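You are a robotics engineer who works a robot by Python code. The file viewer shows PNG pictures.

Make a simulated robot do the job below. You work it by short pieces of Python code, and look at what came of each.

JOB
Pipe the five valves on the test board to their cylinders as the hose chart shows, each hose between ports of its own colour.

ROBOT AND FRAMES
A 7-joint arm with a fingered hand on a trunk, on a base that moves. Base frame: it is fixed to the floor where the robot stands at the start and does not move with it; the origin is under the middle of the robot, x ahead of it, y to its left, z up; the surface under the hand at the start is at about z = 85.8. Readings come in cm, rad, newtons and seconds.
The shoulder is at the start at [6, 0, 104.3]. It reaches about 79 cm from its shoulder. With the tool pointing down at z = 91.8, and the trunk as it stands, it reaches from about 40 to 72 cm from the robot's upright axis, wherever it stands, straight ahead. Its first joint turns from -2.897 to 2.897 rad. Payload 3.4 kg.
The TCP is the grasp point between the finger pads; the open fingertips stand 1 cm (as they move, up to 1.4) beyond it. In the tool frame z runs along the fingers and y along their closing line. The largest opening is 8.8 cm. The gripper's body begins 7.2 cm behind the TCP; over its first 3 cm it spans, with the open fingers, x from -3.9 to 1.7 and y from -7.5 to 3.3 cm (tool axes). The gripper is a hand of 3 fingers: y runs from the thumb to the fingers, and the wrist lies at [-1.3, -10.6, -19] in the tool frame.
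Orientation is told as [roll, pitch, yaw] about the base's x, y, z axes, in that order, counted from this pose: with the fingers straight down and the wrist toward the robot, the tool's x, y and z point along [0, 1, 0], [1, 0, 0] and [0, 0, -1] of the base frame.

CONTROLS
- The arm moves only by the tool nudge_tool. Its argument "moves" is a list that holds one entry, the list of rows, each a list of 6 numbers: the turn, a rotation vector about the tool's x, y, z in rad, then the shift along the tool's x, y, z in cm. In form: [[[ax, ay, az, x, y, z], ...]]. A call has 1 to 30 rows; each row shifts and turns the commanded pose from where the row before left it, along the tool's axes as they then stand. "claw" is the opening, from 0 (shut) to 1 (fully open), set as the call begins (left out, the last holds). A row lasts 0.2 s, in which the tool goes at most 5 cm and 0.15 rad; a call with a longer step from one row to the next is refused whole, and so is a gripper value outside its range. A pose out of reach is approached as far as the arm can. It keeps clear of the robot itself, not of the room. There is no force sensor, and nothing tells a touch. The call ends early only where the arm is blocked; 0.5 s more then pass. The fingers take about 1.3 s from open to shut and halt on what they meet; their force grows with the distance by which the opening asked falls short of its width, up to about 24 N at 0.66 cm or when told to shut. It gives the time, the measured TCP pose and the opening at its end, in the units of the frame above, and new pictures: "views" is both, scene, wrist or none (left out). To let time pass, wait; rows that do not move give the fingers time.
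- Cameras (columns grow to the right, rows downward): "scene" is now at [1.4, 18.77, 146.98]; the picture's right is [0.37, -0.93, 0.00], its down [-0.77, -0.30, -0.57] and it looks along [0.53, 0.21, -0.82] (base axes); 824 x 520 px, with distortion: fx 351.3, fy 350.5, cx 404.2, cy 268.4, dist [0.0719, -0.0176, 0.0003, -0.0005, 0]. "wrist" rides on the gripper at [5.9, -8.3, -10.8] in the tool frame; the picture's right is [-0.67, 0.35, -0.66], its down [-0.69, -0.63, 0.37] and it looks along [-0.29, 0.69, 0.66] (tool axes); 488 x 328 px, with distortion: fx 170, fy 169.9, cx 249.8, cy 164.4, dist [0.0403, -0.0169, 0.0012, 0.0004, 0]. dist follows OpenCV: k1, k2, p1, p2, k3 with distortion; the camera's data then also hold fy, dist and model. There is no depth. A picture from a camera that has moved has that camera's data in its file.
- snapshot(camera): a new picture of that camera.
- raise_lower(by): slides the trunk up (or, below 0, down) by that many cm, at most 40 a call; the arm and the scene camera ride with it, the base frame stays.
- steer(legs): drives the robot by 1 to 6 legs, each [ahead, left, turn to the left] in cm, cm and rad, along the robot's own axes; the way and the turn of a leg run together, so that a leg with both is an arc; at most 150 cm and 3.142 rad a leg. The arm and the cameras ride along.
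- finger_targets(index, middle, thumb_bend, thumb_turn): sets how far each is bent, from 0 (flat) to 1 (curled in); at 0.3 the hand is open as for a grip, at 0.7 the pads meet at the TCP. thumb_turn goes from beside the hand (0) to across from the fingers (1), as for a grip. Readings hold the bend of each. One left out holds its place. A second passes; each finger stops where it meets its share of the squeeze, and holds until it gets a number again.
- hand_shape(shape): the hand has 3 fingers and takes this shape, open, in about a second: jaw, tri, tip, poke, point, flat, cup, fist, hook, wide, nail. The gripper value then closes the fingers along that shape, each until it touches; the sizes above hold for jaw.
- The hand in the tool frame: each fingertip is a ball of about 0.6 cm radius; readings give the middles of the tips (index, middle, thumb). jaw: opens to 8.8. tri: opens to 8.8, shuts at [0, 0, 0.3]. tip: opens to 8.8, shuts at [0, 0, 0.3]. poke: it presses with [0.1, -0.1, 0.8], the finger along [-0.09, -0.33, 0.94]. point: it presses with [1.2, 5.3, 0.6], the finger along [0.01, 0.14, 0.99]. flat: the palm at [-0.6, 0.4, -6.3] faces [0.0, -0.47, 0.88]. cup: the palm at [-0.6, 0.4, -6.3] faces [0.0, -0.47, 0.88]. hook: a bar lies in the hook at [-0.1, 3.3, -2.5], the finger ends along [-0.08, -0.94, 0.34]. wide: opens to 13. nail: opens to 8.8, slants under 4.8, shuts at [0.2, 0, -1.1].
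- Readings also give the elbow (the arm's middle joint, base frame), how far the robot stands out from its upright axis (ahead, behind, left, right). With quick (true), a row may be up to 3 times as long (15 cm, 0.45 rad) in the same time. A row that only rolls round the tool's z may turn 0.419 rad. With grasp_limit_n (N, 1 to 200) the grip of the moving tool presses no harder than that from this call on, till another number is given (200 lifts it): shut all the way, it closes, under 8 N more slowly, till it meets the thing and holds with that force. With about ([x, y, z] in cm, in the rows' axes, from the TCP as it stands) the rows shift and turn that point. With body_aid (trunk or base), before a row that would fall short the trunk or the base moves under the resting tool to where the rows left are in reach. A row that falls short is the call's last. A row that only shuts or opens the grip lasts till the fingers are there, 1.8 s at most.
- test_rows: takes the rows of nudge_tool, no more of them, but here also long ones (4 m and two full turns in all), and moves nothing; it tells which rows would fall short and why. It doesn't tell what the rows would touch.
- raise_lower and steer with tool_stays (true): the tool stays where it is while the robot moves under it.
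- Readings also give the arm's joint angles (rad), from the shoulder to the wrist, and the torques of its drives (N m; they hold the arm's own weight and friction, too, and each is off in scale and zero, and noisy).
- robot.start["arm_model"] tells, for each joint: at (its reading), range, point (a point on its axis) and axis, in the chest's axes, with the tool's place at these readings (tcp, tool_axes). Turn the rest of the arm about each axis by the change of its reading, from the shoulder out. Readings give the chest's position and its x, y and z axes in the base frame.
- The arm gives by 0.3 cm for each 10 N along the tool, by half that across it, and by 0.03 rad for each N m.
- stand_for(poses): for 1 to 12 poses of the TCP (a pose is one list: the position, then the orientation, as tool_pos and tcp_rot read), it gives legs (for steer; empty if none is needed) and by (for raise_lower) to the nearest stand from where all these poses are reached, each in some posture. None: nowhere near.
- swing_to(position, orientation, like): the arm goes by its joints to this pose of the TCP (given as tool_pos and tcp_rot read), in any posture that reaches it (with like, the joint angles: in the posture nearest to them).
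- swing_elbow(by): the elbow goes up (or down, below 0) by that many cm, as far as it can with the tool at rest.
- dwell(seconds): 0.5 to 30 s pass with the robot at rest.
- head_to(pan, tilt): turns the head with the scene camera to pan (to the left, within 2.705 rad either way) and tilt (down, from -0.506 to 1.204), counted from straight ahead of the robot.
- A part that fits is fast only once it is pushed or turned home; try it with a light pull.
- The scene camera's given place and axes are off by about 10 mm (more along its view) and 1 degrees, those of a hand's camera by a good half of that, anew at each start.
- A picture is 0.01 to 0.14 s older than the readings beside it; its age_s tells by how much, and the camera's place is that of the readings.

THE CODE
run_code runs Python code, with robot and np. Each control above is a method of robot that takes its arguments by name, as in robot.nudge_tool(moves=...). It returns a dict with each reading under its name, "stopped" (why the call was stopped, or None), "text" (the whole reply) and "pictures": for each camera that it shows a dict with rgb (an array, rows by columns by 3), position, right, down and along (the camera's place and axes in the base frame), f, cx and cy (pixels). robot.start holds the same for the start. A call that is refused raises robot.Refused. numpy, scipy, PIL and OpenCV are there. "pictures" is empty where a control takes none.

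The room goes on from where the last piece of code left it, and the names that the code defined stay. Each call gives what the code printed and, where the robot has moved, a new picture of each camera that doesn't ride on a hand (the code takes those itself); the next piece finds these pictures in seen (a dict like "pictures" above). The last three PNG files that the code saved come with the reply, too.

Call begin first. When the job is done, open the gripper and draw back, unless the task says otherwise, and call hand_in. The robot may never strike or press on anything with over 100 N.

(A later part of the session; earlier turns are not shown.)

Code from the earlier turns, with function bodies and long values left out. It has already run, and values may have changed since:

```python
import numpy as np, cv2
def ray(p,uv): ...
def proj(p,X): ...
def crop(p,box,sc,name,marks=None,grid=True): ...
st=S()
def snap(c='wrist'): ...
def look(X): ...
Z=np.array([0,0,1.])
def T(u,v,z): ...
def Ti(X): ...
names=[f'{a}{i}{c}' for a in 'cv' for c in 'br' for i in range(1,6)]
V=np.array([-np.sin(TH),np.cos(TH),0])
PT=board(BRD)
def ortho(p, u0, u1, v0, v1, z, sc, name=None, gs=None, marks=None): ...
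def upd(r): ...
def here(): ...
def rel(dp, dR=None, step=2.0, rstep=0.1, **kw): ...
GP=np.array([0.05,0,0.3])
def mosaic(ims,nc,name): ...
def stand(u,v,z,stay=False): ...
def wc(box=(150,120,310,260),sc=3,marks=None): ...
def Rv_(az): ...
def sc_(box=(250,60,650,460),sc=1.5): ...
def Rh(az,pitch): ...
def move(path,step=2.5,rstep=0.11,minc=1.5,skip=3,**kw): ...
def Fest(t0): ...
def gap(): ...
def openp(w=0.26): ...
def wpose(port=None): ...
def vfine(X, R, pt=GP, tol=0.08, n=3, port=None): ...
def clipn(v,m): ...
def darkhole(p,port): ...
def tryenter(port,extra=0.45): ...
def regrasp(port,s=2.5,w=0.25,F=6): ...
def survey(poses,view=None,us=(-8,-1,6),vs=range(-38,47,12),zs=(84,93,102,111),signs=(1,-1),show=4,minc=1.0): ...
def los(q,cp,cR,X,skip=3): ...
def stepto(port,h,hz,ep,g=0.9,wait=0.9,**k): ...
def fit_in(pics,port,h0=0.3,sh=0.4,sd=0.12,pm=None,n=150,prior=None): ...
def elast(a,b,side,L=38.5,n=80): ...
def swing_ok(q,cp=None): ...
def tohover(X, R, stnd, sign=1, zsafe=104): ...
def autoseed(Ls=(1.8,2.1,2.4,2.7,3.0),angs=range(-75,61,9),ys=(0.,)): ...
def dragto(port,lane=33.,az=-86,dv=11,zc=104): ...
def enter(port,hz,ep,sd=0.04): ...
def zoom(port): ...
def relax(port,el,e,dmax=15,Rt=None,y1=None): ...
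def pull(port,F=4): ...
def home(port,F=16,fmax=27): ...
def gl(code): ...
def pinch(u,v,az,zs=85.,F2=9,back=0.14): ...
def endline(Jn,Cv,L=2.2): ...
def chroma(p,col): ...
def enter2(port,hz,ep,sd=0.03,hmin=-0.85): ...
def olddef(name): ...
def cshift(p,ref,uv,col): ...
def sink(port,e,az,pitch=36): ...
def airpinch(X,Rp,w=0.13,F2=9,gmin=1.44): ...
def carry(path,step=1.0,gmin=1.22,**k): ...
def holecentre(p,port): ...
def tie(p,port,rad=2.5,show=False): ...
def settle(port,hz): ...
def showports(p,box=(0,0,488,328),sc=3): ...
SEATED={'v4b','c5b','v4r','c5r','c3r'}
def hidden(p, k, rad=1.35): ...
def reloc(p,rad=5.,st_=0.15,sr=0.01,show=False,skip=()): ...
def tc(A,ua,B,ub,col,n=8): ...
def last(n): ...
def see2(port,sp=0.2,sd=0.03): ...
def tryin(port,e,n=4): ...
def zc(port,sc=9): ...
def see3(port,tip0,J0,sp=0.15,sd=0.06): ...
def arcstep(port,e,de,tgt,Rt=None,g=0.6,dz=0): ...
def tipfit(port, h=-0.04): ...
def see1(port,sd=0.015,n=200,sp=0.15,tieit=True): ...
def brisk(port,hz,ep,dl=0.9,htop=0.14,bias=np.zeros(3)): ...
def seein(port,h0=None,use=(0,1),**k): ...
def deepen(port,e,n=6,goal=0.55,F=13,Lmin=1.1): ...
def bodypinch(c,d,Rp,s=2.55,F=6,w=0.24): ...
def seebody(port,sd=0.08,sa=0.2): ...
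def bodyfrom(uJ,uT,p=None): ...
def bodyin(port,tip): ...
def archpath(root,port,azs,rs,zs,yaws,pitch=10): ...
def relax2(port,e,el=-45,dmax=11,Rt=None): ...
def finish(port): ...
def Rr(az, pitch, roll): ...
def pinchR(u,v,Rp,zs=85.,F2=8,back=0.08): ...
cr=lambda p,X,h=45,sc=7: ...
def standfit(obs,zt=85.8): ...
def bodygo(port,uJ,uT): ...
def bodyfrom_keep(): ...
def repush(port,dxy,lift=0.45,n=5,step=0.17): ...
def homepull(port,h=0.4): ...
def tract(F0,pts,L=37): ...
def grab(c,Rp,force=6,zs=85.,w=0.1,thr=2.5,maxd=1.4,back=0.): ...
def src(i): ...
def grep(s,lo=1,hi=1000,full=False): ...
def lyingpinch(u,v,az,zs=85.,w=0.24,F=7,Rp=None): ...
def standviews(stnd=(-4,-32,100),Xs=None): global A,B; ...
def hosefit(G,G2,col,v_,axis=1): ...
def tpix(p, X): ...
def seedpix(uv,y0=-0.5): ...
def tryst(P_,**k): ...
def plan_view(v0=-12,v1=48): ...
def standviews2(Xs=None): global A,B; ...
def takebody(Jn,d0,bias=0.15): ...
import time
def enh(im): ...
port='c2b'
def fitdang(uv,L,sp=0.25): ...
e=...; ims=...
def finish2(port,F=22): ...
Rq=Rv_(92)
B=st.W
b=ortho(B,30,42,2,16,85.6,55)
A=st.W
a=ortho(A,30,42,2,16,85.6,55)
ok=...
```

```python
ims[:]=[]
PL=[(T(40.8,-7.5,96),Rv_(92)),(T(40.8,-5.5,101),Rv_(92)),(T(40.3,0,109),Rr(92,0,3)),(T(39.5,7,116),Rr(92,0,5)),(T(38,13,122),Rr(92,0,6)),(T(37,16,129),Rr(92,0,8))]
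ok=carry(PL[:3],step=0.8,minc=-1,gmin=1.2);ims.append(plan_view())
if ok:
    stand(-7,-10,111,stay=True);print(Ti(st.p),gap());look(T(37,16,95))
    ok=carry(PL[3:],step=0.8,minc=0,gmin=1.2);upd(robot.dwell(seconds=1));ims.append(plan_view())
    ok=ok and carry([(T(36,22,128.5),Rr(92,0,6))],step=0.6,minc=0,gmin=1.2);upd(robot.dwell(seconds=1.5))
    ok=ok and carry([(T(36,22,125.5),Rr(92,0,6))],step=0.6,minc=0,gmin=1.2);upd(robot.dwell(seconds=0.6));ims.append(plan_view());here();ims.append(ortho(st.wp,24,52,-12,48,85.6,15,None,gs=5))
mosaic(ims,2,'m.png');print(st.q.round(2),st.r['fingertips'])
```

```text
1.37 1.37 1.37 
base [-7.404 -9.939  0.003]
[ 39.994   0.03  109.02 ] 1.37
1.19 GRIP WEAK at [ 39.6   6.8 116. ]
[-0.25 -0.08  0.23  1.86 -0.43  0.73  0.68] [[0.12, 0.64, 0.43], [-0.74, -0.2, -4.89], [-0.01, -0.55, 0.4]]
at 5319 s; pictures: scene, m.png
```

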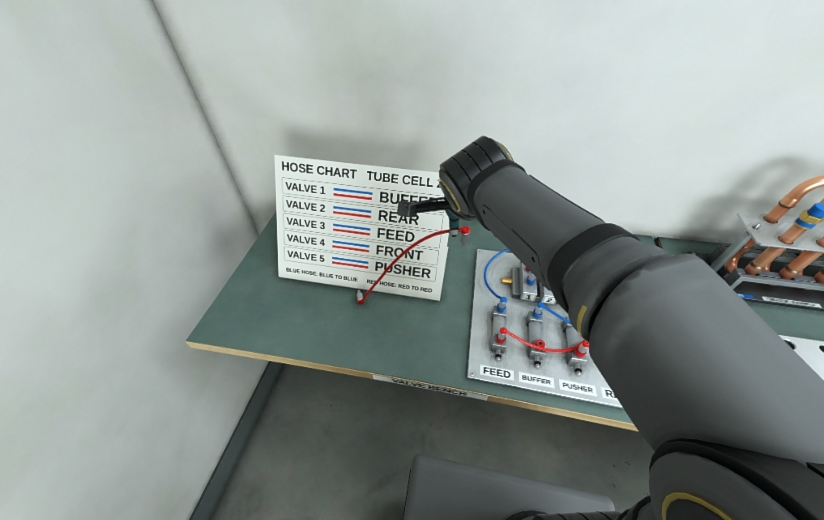

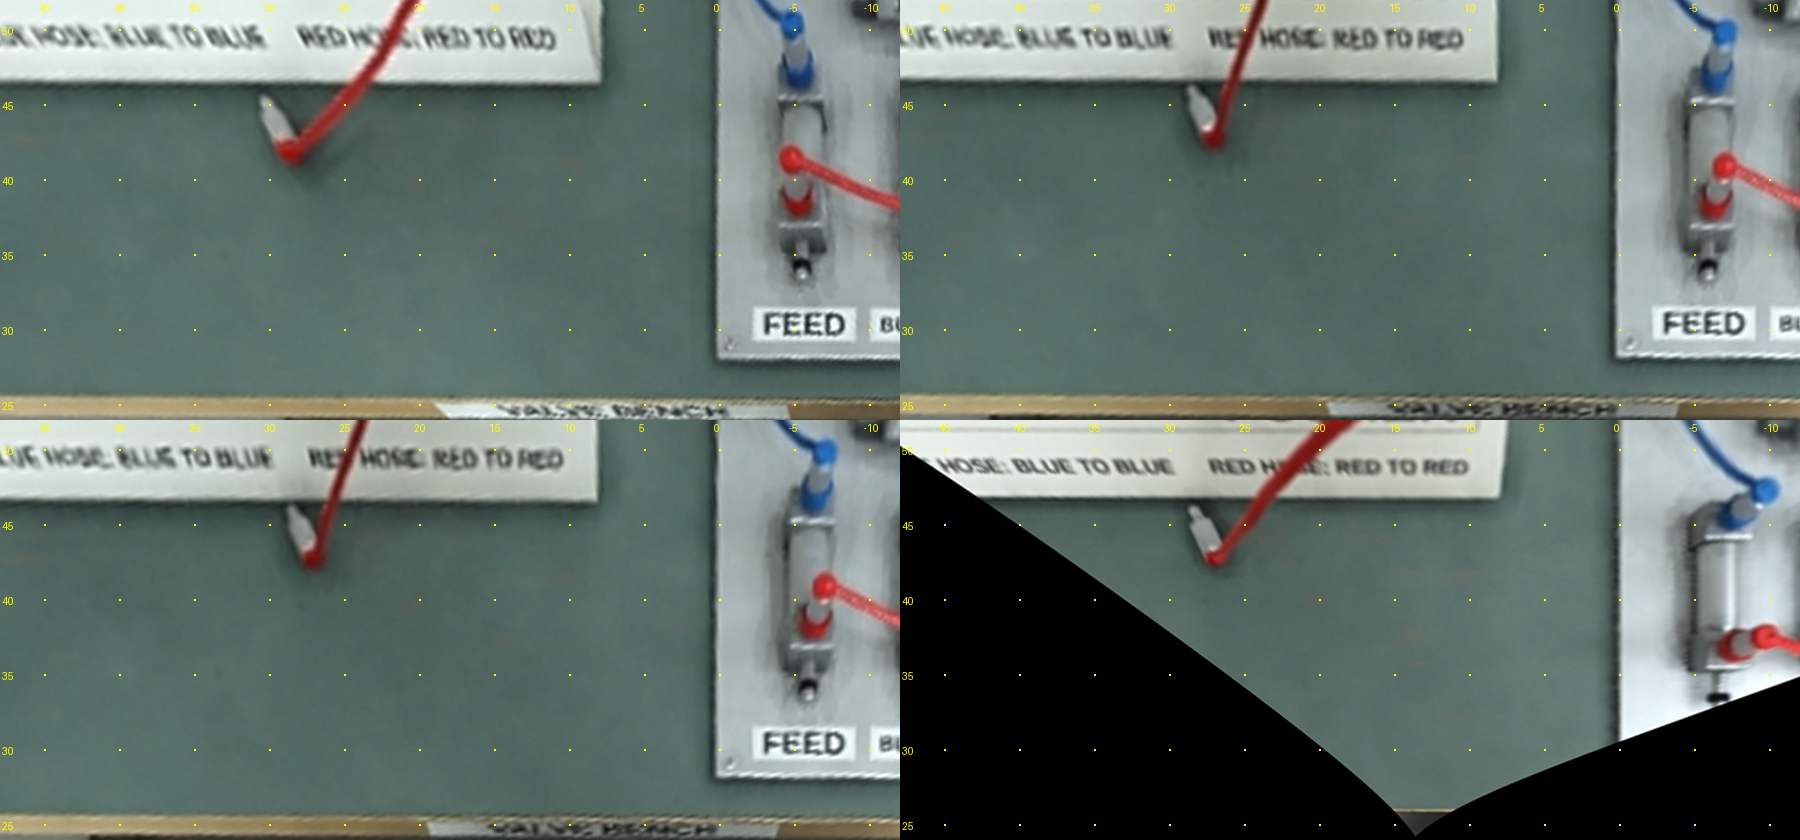

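```python
here();ft=np.array(st.r['fingertips']);print(ft.tolist(),tpix(0,(ft[0]+ft[2])/2));mosaic([crop(st.wp,(190,165,285,235),9,None),sc_((420,200,500,260),9)],2,'m.png')
```

```text
[[0.12, 0.64, 0.43], [-0.74, -0.2, -4.89], [-0.01, -0.55, 0.4]] [239.405 197.827]
at 5319 s; pictures: m.png
```

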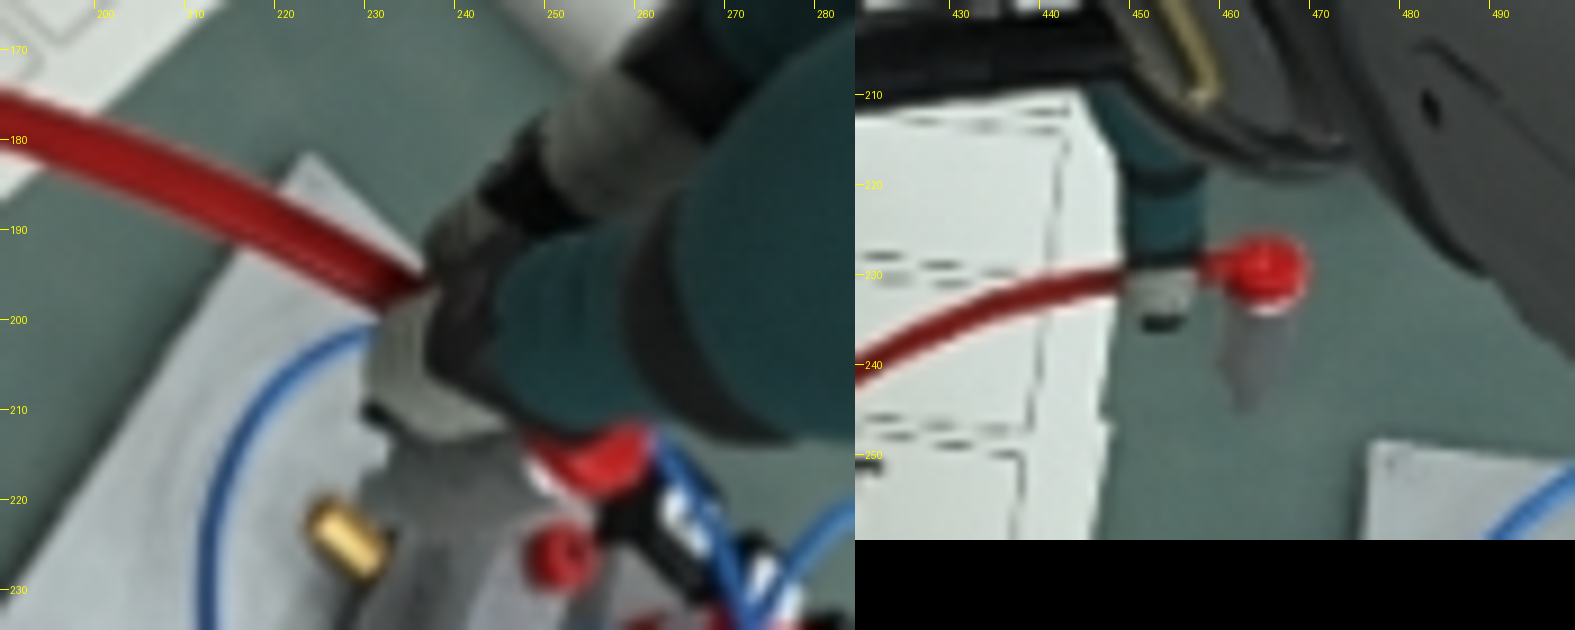

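```python
ims[:]=[]
ok=carry(PL[4:],step=0.8,minc=0,gmin=1.08);upd(robot.dwell(seconds=1));ims.append(wc((190,165,285,235),6))
ok=ok and carry([(T(36,22,128.5),Rr(92,0,6))],step=0.6,minc=0,gmin=1.08);upd(robot.dwell(seconds=1.5))
ok=ok and carry([(T(36,22,125.5),Rr(92,0,6))],step=0.6,minc=0,gmin=1.08);upd(robot.dwell(seconds=0.6));ims.append(wc((190,165,285,235),6));ims.append(plan_view());here();ims.append(ortho(st.wp,24,52,-12,48,85.6,15,None,gs=5))
mosaic(ims,2,'m.png');print(st.q.round(2),st.r['fingertips'])
```

```text
1.31 1.21 
1.21 
1.21 
[-0.54  0.24  0.44  1.21 -0.71  1.27  0.97] [[0.12, 0.66, 0.42], [-0.74, -0.2, -4.89], [-0.01, -0.55, 0.4]]
at 5336 s; pictures: scene, m.png
```

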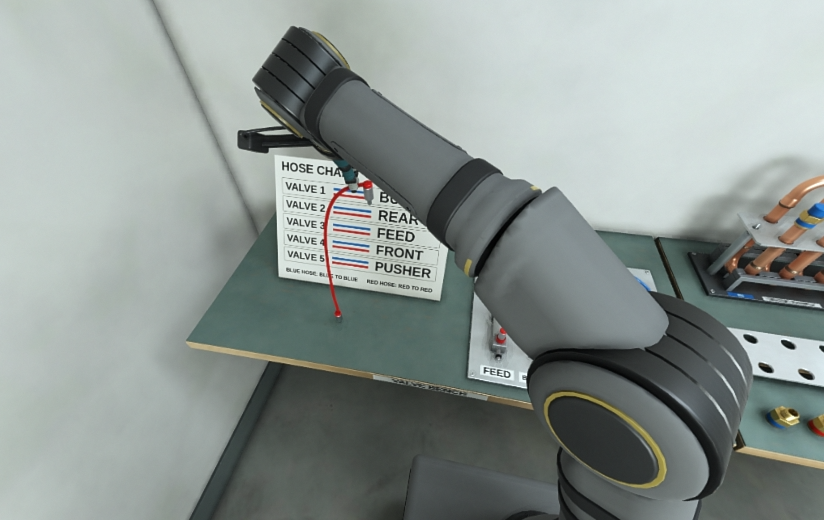

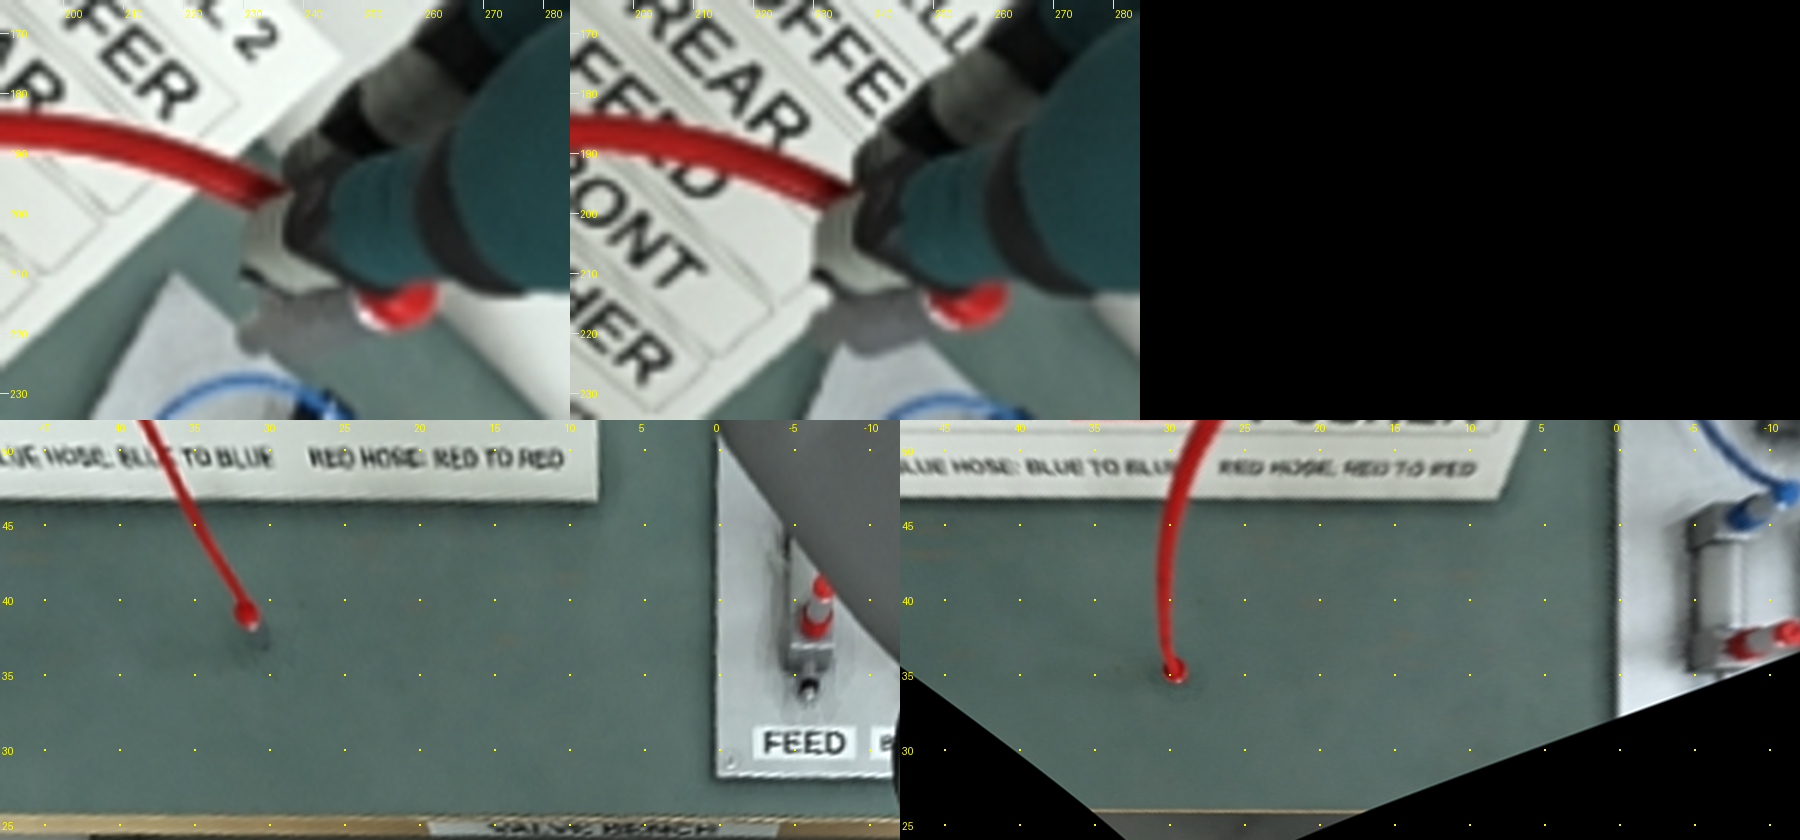

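```python
ims[:]=[]
ok=carry([(T(36,22,123.3),Rr(92,0,6)),(T(34.5,20.5,121),Rr(92,0,6)),(T(35,14.5,119.5),Rr(92,0,5)),(T(37,7,114.5),Rr(93,0,4))],step=0.8,minc=0,gmin=1.08);ims.append(plan_view())
stand(-4,-34,100,stay=True);look(T(40,5,88));print(Ti(st.p))
ok=ok and carry([(T(39,0.5,109),Rr(94,0,3)),(T(40.3,-4,103),Rv_(94)),(T(40.8,-7.3,97),Rv_(94)),(T(40.8,-7.9,92.6),Rv_(93))],step=0.9,minc=-1,gmin=1.08);upd(robot.dwell(seconds=0.8))
ims.append(plan_view());wpose();ims.append(crop(st.W,(170,140,310,260),5,None));print(Ti(st.tp+st.tR@GP),st.r['fingertips']);Xp=proj(snap('scene'),T(40.7,-9,90)).round();ims.append(sc_((int(Xp[0])-70,int(Xp[1])-60,int(Xp[0])+70,int(Xp[1])+60),4.5))
mosaic(ims,2,'m.png');print(st.q.round(2))
```

```text
1.21 1.21 1.21 1.21 
base [ -3.721 -34.436   0.01 ]
[ 36.869   7.314 114.44 ]
1.21 1.21 1.21 1.21 
[40.952 -7.711 92.167] [[0.12, 0.66, 0.42], [-0.74, -0.2, -4.89], [-0.01, -0.55, 0.4]]
[-0.42  0.24  0.32  1.89 -0.81  0.65  1.24]
at 5371 s; pictures: scene, m.png
```

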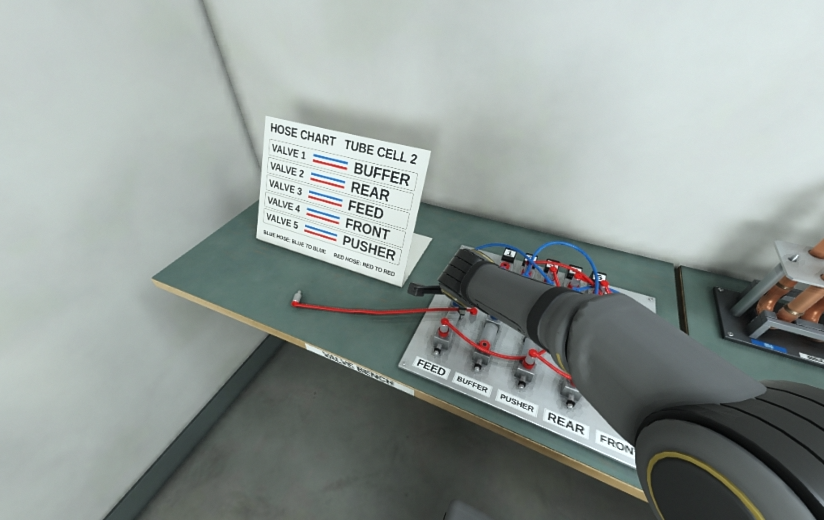

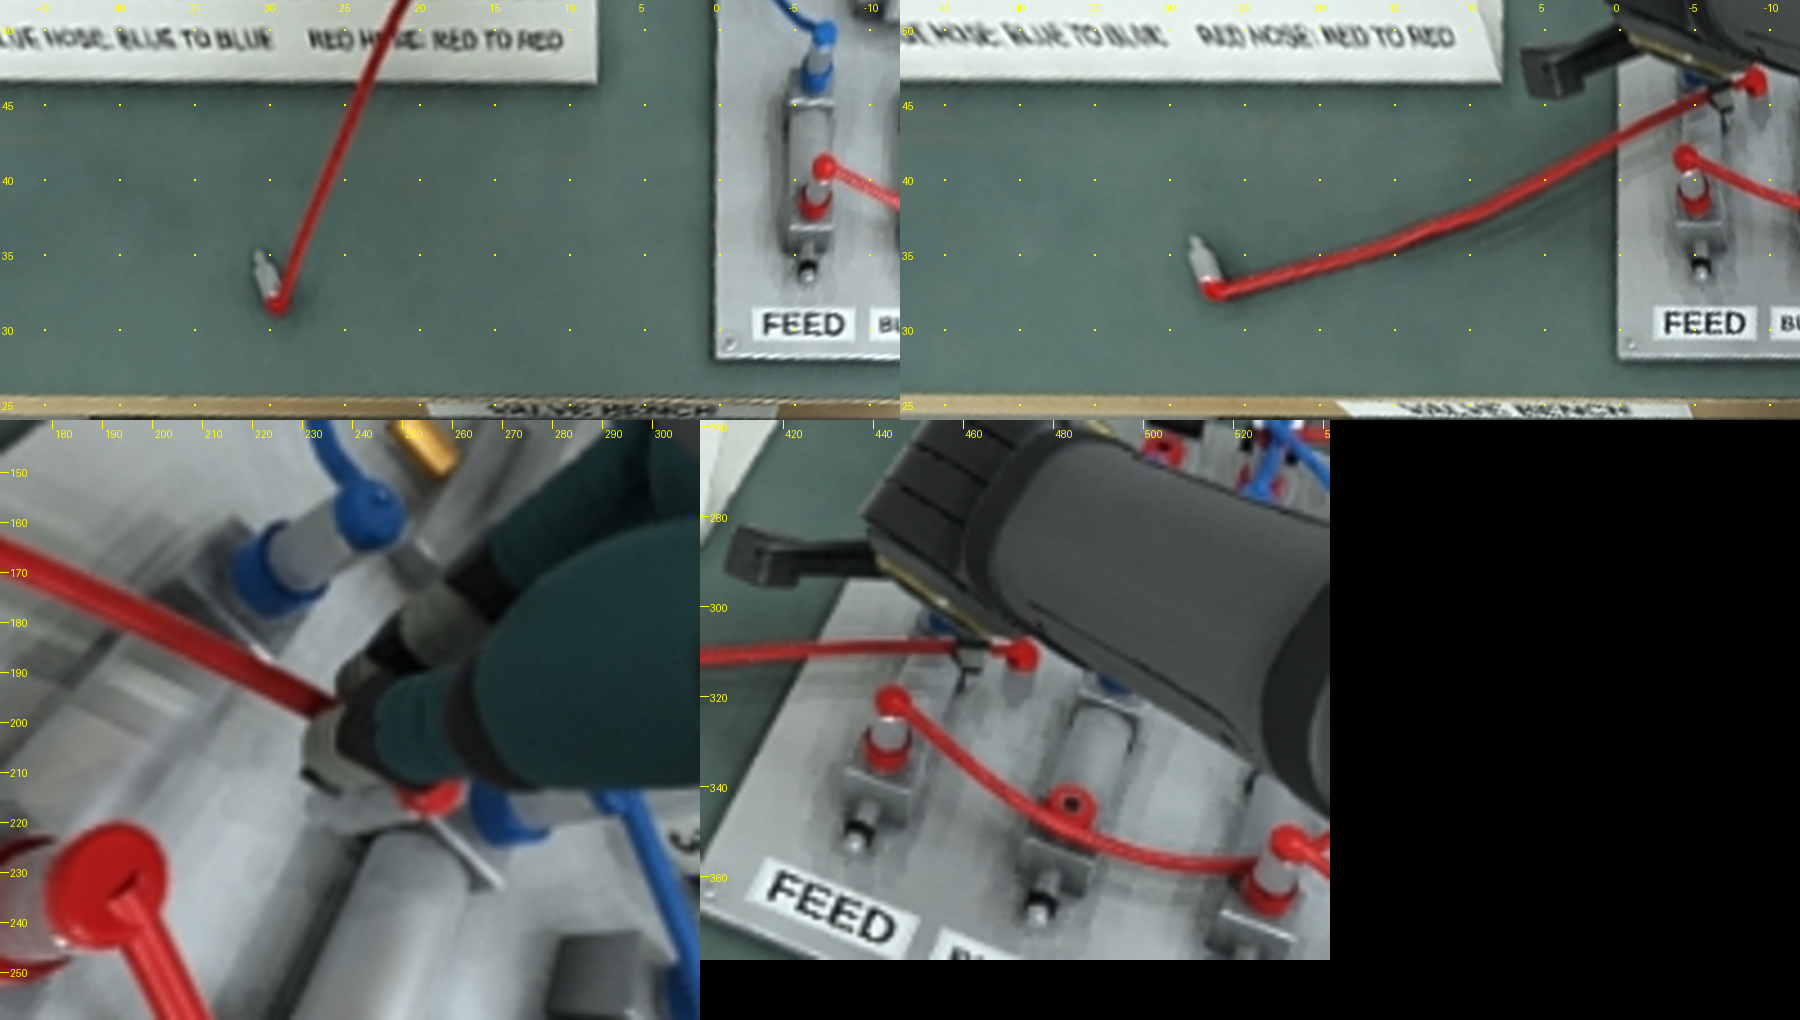

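```python
ims[:]=[];Rq=Rh(95,-12)
ok=carry([(T(40.6,-7.9,92.3),Rq)],step=0.6,minc=-3,gmin=1.05);upd(robot.dwell(seconds=1.0));ims.append(wc((170,140,310,260),4.4))
e=vfine(T(40.5,-8.0,90.5),Rq);upd(robot.dwell(seconds=1.0));print(e,gap());ims.append(wc((170,140,310,260),4.4))
e=vfine(T(40.5,-7.97,89.05),Rq);print(e,gap());ims.append(wc((170,140,310,260),4.4))
openp(0.18);ims.append(wc((170,140,310,260),4.4));move([(st.p+Z*2+V*0.1,st.R)],step=0.6,minc=-3);ims.append(wc((170,140,310,260),4.4));move([(st.p+Z*5,st.R)],step=1,minc=-3);mosaic(ims,3,'a.png');print(st.r['fingertips'])
Xs=T(40.7,-10.1,88.3)
move([(T(43.5,-10,98),Rv_(90)),(T(43.3,-10,95.5),Rv_(90))],minc=0);upd(robot.dwell(seconds=0.5));wpose();A=st.W
move([(T(42,-15,96),Rv_(90))],minc=0);upd(robot.dwell(seconds=0.5));wpose();B=st.W
mosaic([cr(A,Xs,35,10),cr(B,Xs,35,10)],2,'m.png');print(list(A.get('m',[])),list(B.get('m',[])))
```

```text
1.21 
[ 0.058 -0.043 -0.023] 1.21
[-0.002  0.039 -0.051] 1.21
[[0.01, 1.42, 0.33], [-0.7, -0.34, -4.02], [0.04, -1.49, 0.3]]
['c2r', 'v1r', 'c1r'] ['c2r']
at 5391 s; pictures: scene, a.png, m.png
```

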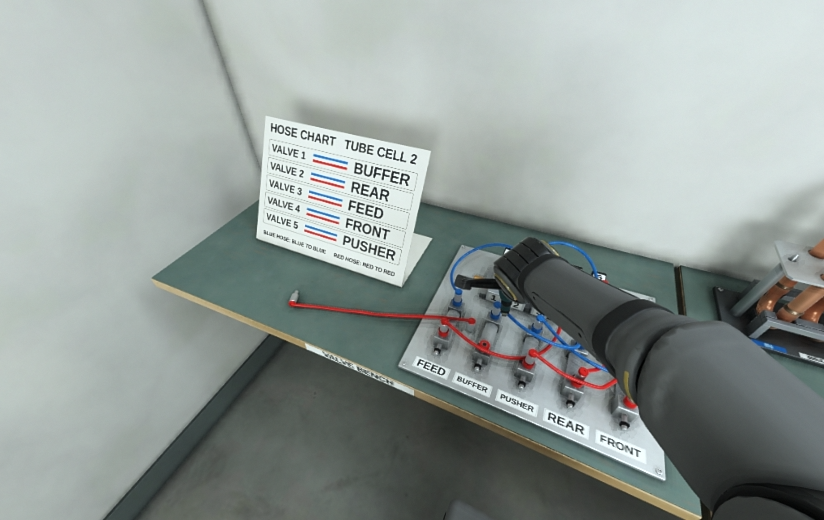

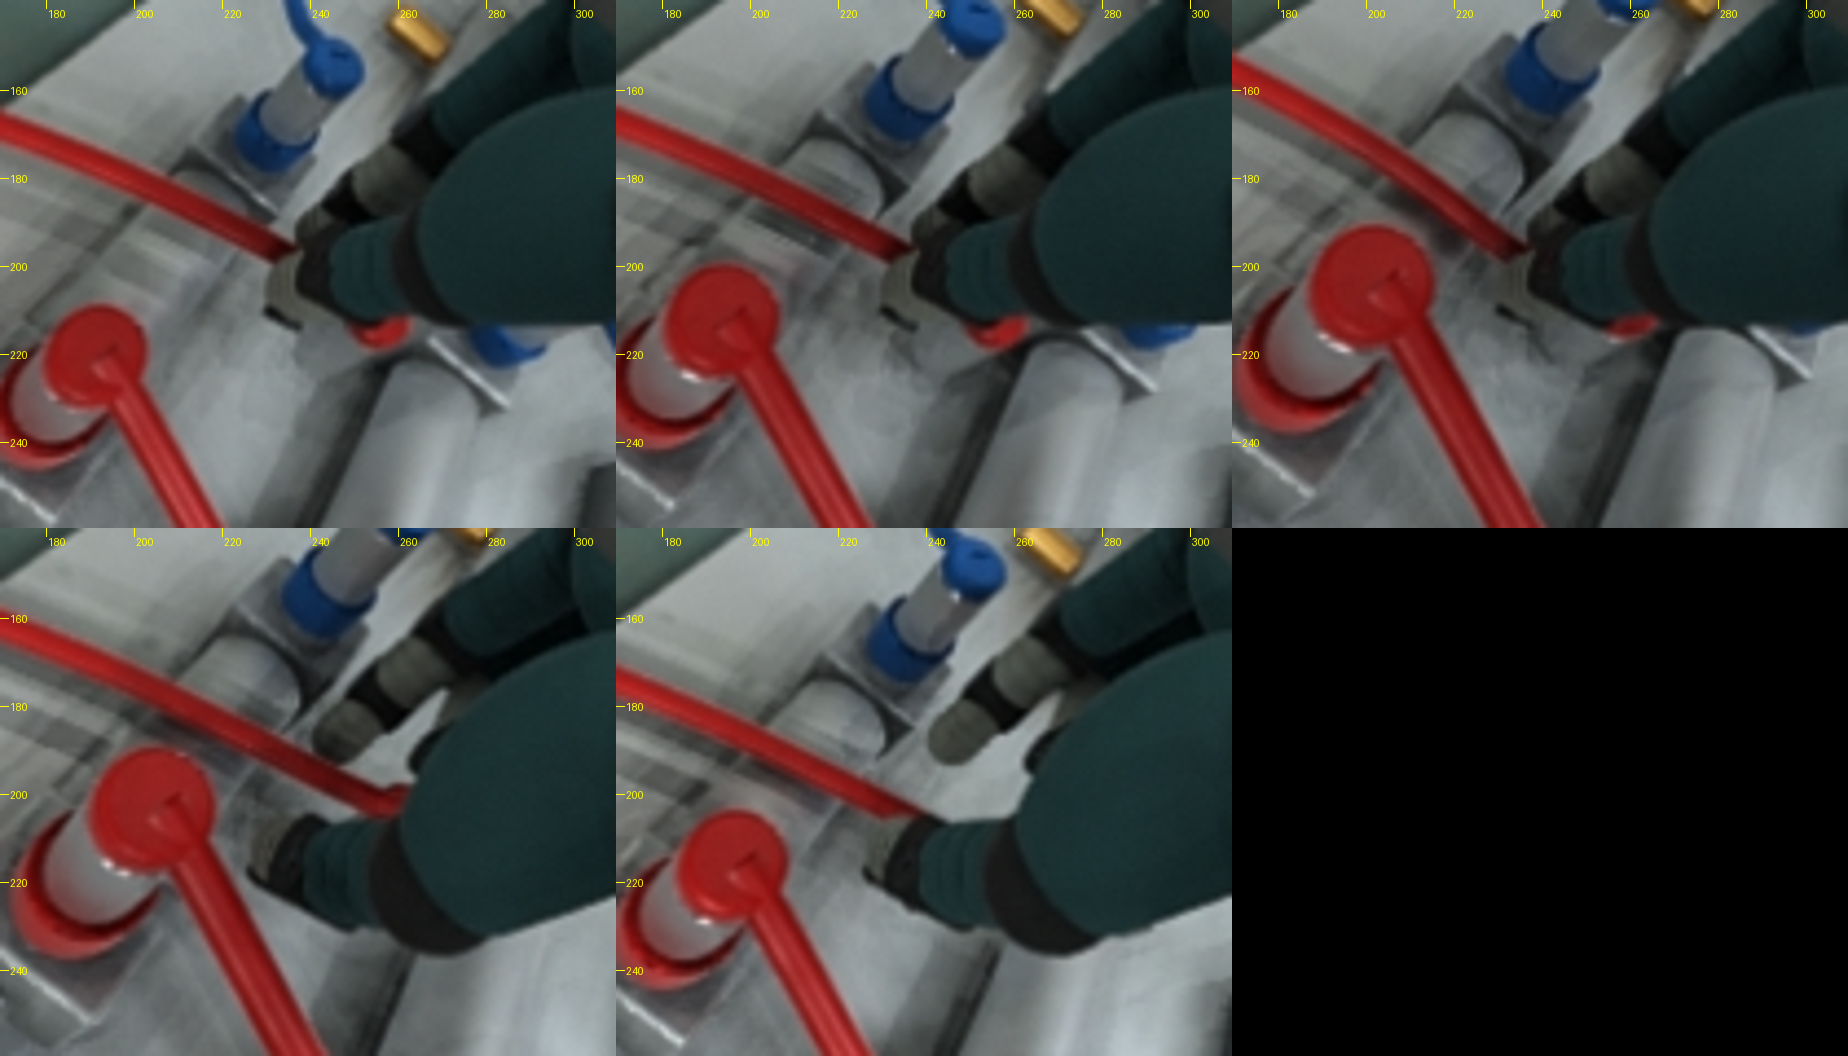

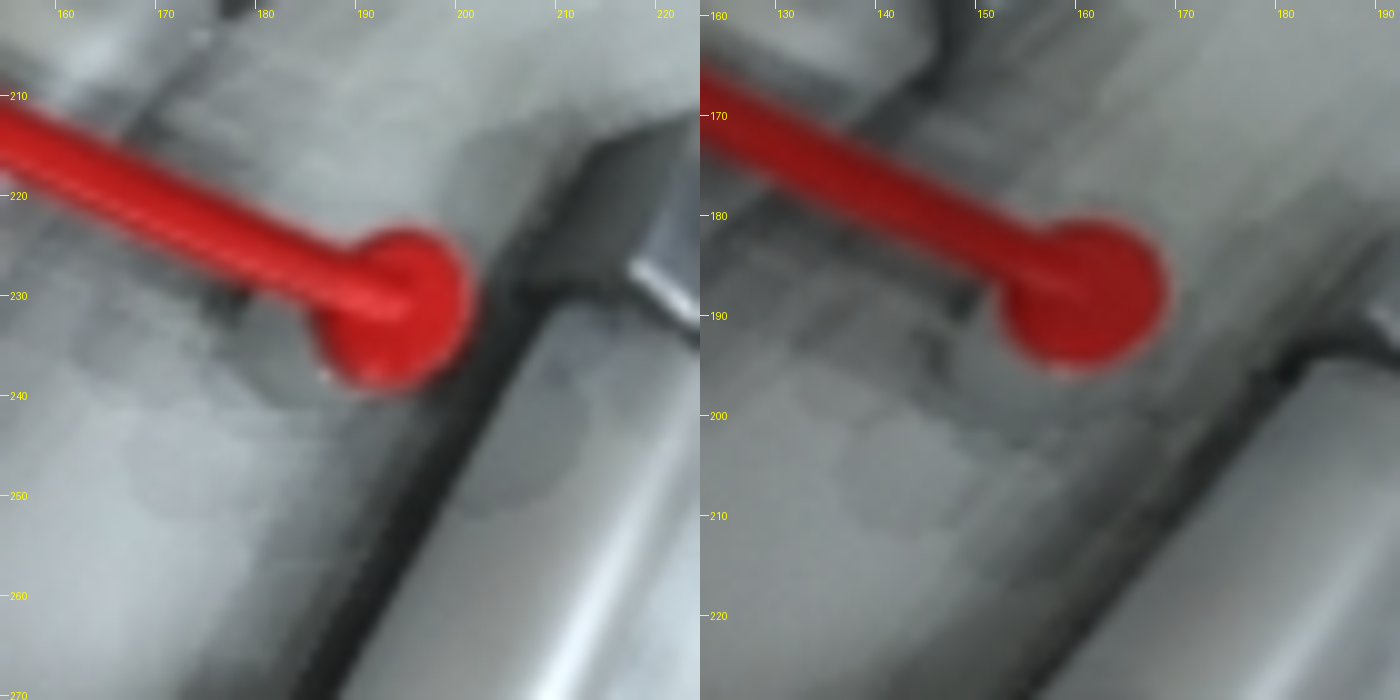

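```python
Jn,d0=standfit([(A,(194.4,231.1),(184.0,234.3)),(B,(161.7,187.3),(154.0,195.3))])
if np.hypot(d0[0],d0[1])<0.3:
    move([(T(41,-10,97),Rv_(92))],minc=0);takebody(Jn,d0)
```

```text
J [40.87 -9.78 89.61] d [-0.   -0.02 -1.  ] res [ 0.8  0.   0.2  0.6 -0.7 -0.1 -0.1 -0.6 -0.6]
err [-0.01 -0.02 -0.03] ['c2r']
gap 2.21 [[0.0, 1.14, 0.34], [-0.77, -0.2, -4.63], [0.03, -1.07, 0.2]]
2.13
2.13
at 5402 s; pictures: scene, m.png
```

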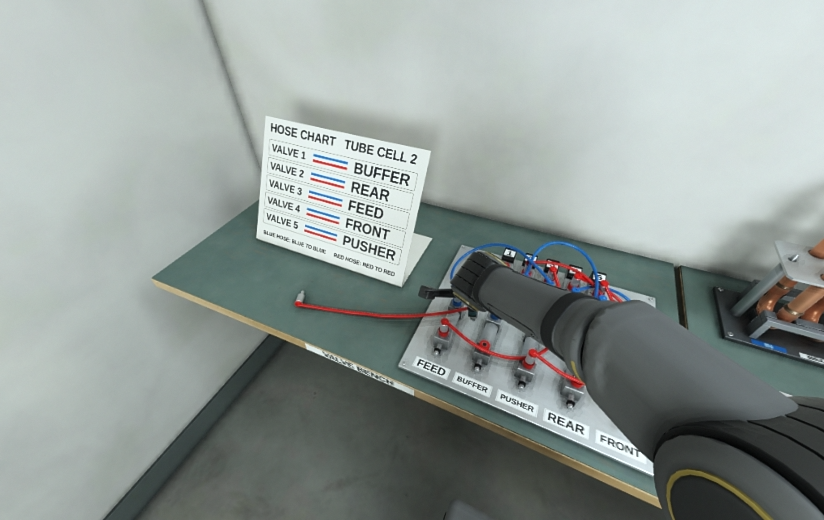

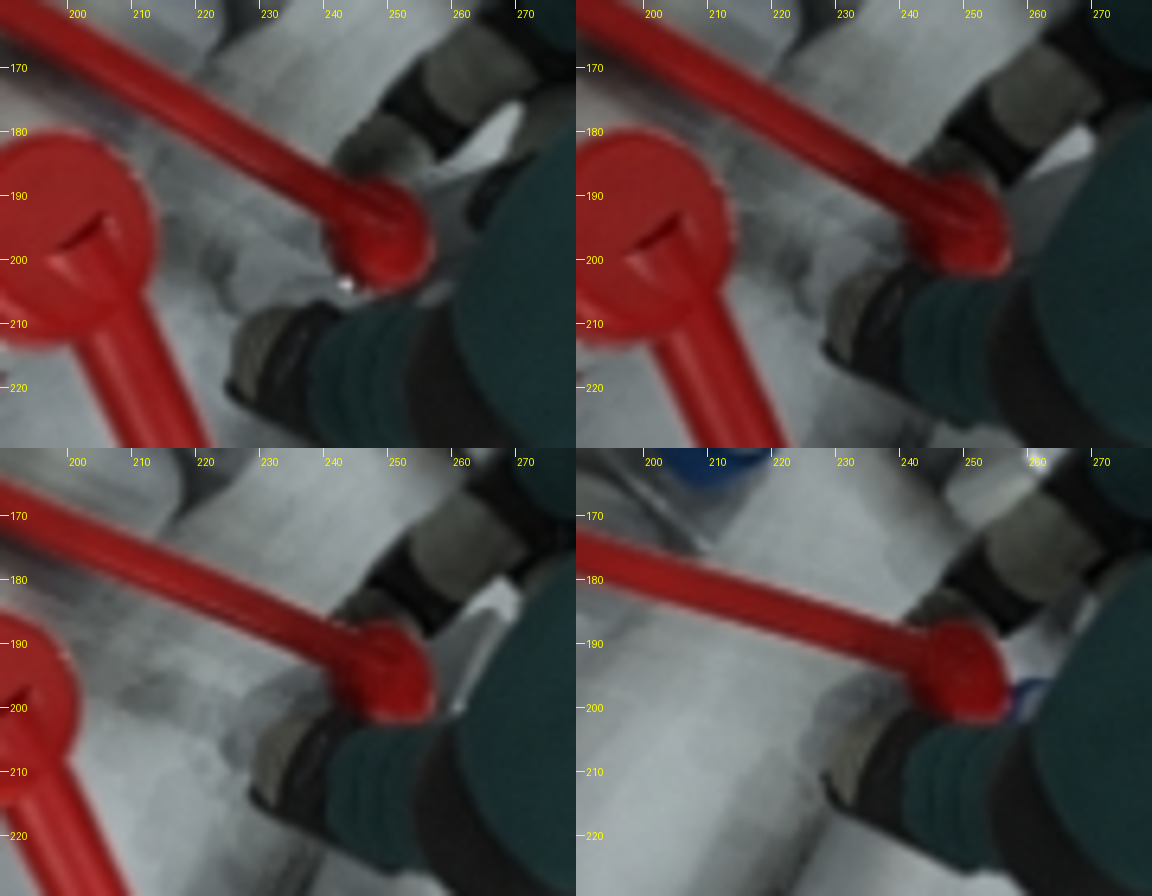

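```python
port='v1r';Rq=Rv_(124)
PC_=[(T(41,-9.8,98),Rv_(96)),(T(46,-10,100),Rv_(105)),(T(52,-10.5,100),Rv_(115)),(T(56.8,-12.3,99.5),Rq),(PT[port]+Z*4.9+T(0.5,-0.2,0),Rq)]
o=tryst([(st.p,st.R)]+PC_+[(PT[port]+Z*1.4,Rq)],us=(-4,2,6),vs=(-38,-33,-26),zs=(93,100),show=4)
stand(2,-37,97,stay=True)
ok=carry(PC_,gmin=1.8,minc=-3)
upd(robot.dwell(seconds=0.6));st.tb.pop(port,None);wpose(port);print(st.r['fingertips'],list(st.W.get('m',[])),holecentre(st.W,port),st.q.round(2))
mosaic([enh(crop(st.W,(190,160,280,240),10,None)),crop(st.W,(40,40,340,300),3,None),plan_view()],2,'m.png')
```

```text
1.98 (-4, -26, 100) 1 0.44 0.47 (3.9, 'valves', 3) [-0.12  0.56  0.04  1.38  0.41  0.64 -0.71] 
    1.98 (2, -38, 93) 1 0.69 0.72 (3.9, 'valves', 3) [-0.46  0.41 -0.03  1.38  0.16  0.72 -0.25] 
    1.97 (6, -38, 100) 1 0.46 0.46 (3.9, 'valves', 3) [-0.55  0.34 -0.08  1.71  0.22  0.46 -0.28] 
    1.96 (-4, -33, 93) 1 0.5 0.76 (3.9, 'valves', 3) [-0.24  0.58  0.08  1.12  0.18  0.82 -0.38] 
base [  2.136 -36.803   0.003]
2.06 2.07 2.08 2.15 2.15 
[[0.1, 0.95, 0.27], [-0.6, -0.23, -4.91], [0.05, -1.2, 0.25]] [] (array([-0.075,  0.036]), np.float64(0.19575297832489014)) [-0.13  0.44  0.36  1.39 -0.05  0.7  -0.15]
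at 5414 s; pictures: scene, m.png
```

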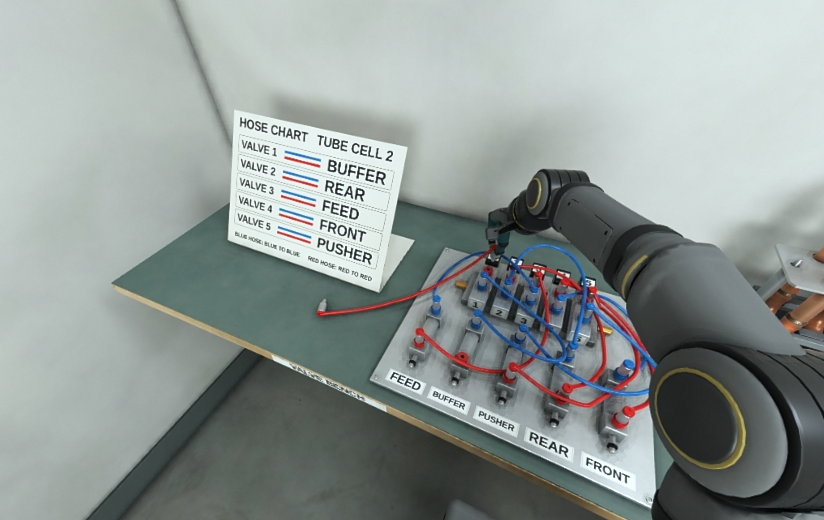

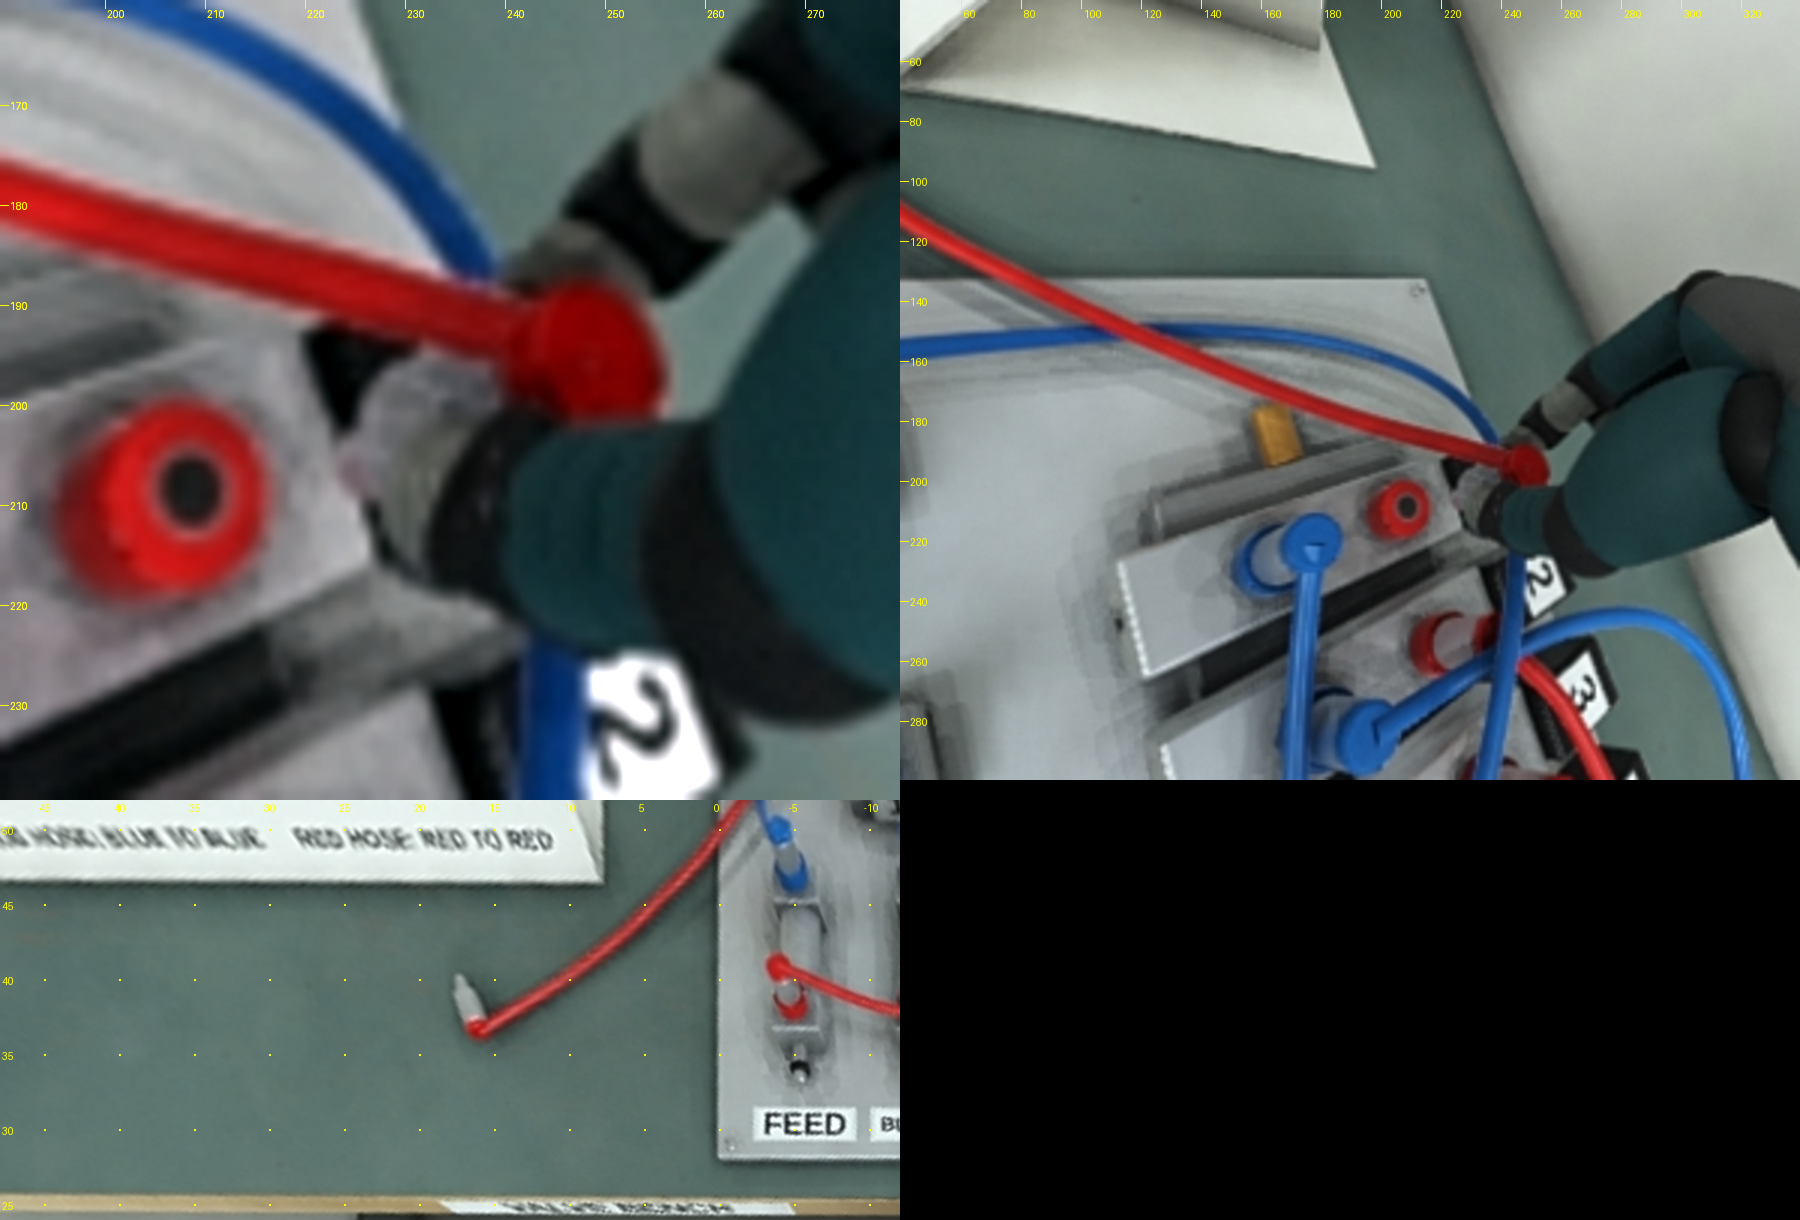

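```python
c,s=holecentre(st.W,port);print(c,s);st.tb[port]=c;wpose(port)
a=enh(crop(st.W,(205,180,260,225),16,None))
uv=np.array([225.5,205.7]);o_,r_=ray(st.W,uv);Xh=o_+r_*(PT[port][2]-o_[2])/r_[2];dxy=(PT[port]-Xh)*[1,1,0];print(Ti(dxy))
rel(dxy*0.75,step=0.3);upd(robot.dwell(seconds=0.5));wpose(port);b=enh(crop(st.W,(205,180,260,225),16,None));mosaic([a,b],2,'m.png')
```

```text
[-0.075  0.036] 0.19575297832489014
[-2.054  0.386  0.   ]
at 5416 s; pictures: scene, m.png
```

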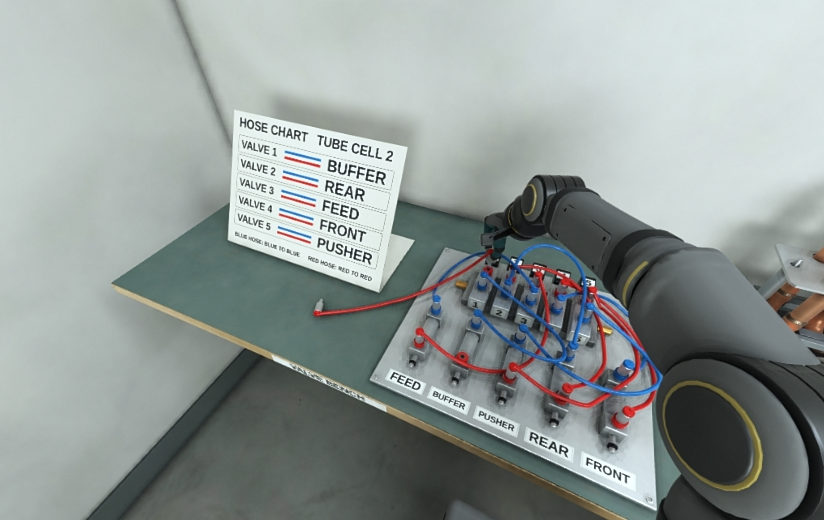

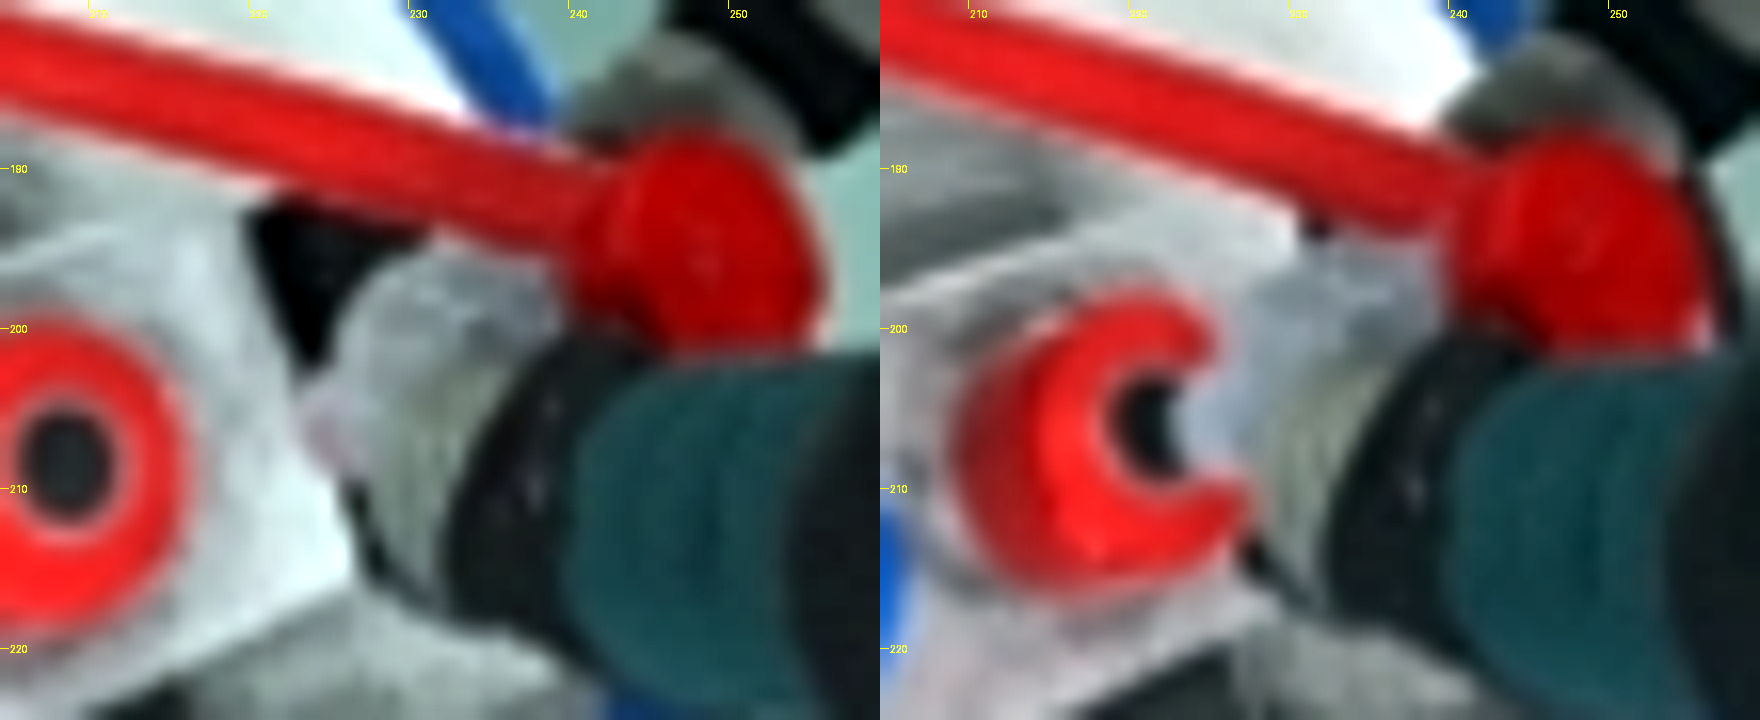

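```python
bodygo(port,(249.6,195.0),(225.8,205.8))
st.held=False; e=seein(port,0.38,sh=0.2,sd=0.06); mosaic(st.ims+[enh(zc(port,7.5))],2,'a.png'); print(Ti(e))
```

```text
tip [-0.99 -0.1   2.1 ] d [ 0.06 -0.02 -1.  ] x [ 0.01 -0.06  0.05 -0.03  2.49] res [-0.2 -0.1 -0.1 -0.1]
[-1.1  -0.14  2.08] [ 0.02 -0.02 -1.  ] 5.6
[ 0.07 -0.   -0.04] [-0.6  0.1 -0.4] 2.01
[ 0.   -0.02 -0.09] [ 1.7  1.7 -0.4] 1.9700000000000002
[-0.02  0.04 -0.2 ] [0.3 0.7 2.6] 1.9700000000000002
[-0.    0.02 -0.27] [0.2 0.5 4.1] 2.04
depth 0.38 top off [0.19 0.01] tool top [-0.2   0.02 -0.99] pinch-J [-0.16  0.21 -1.29] gap 2.04 sc 109 dark 0.00
[0.188 0.01  0.   ]
at 5425 s; pictures: scene, m.png, a.png
```

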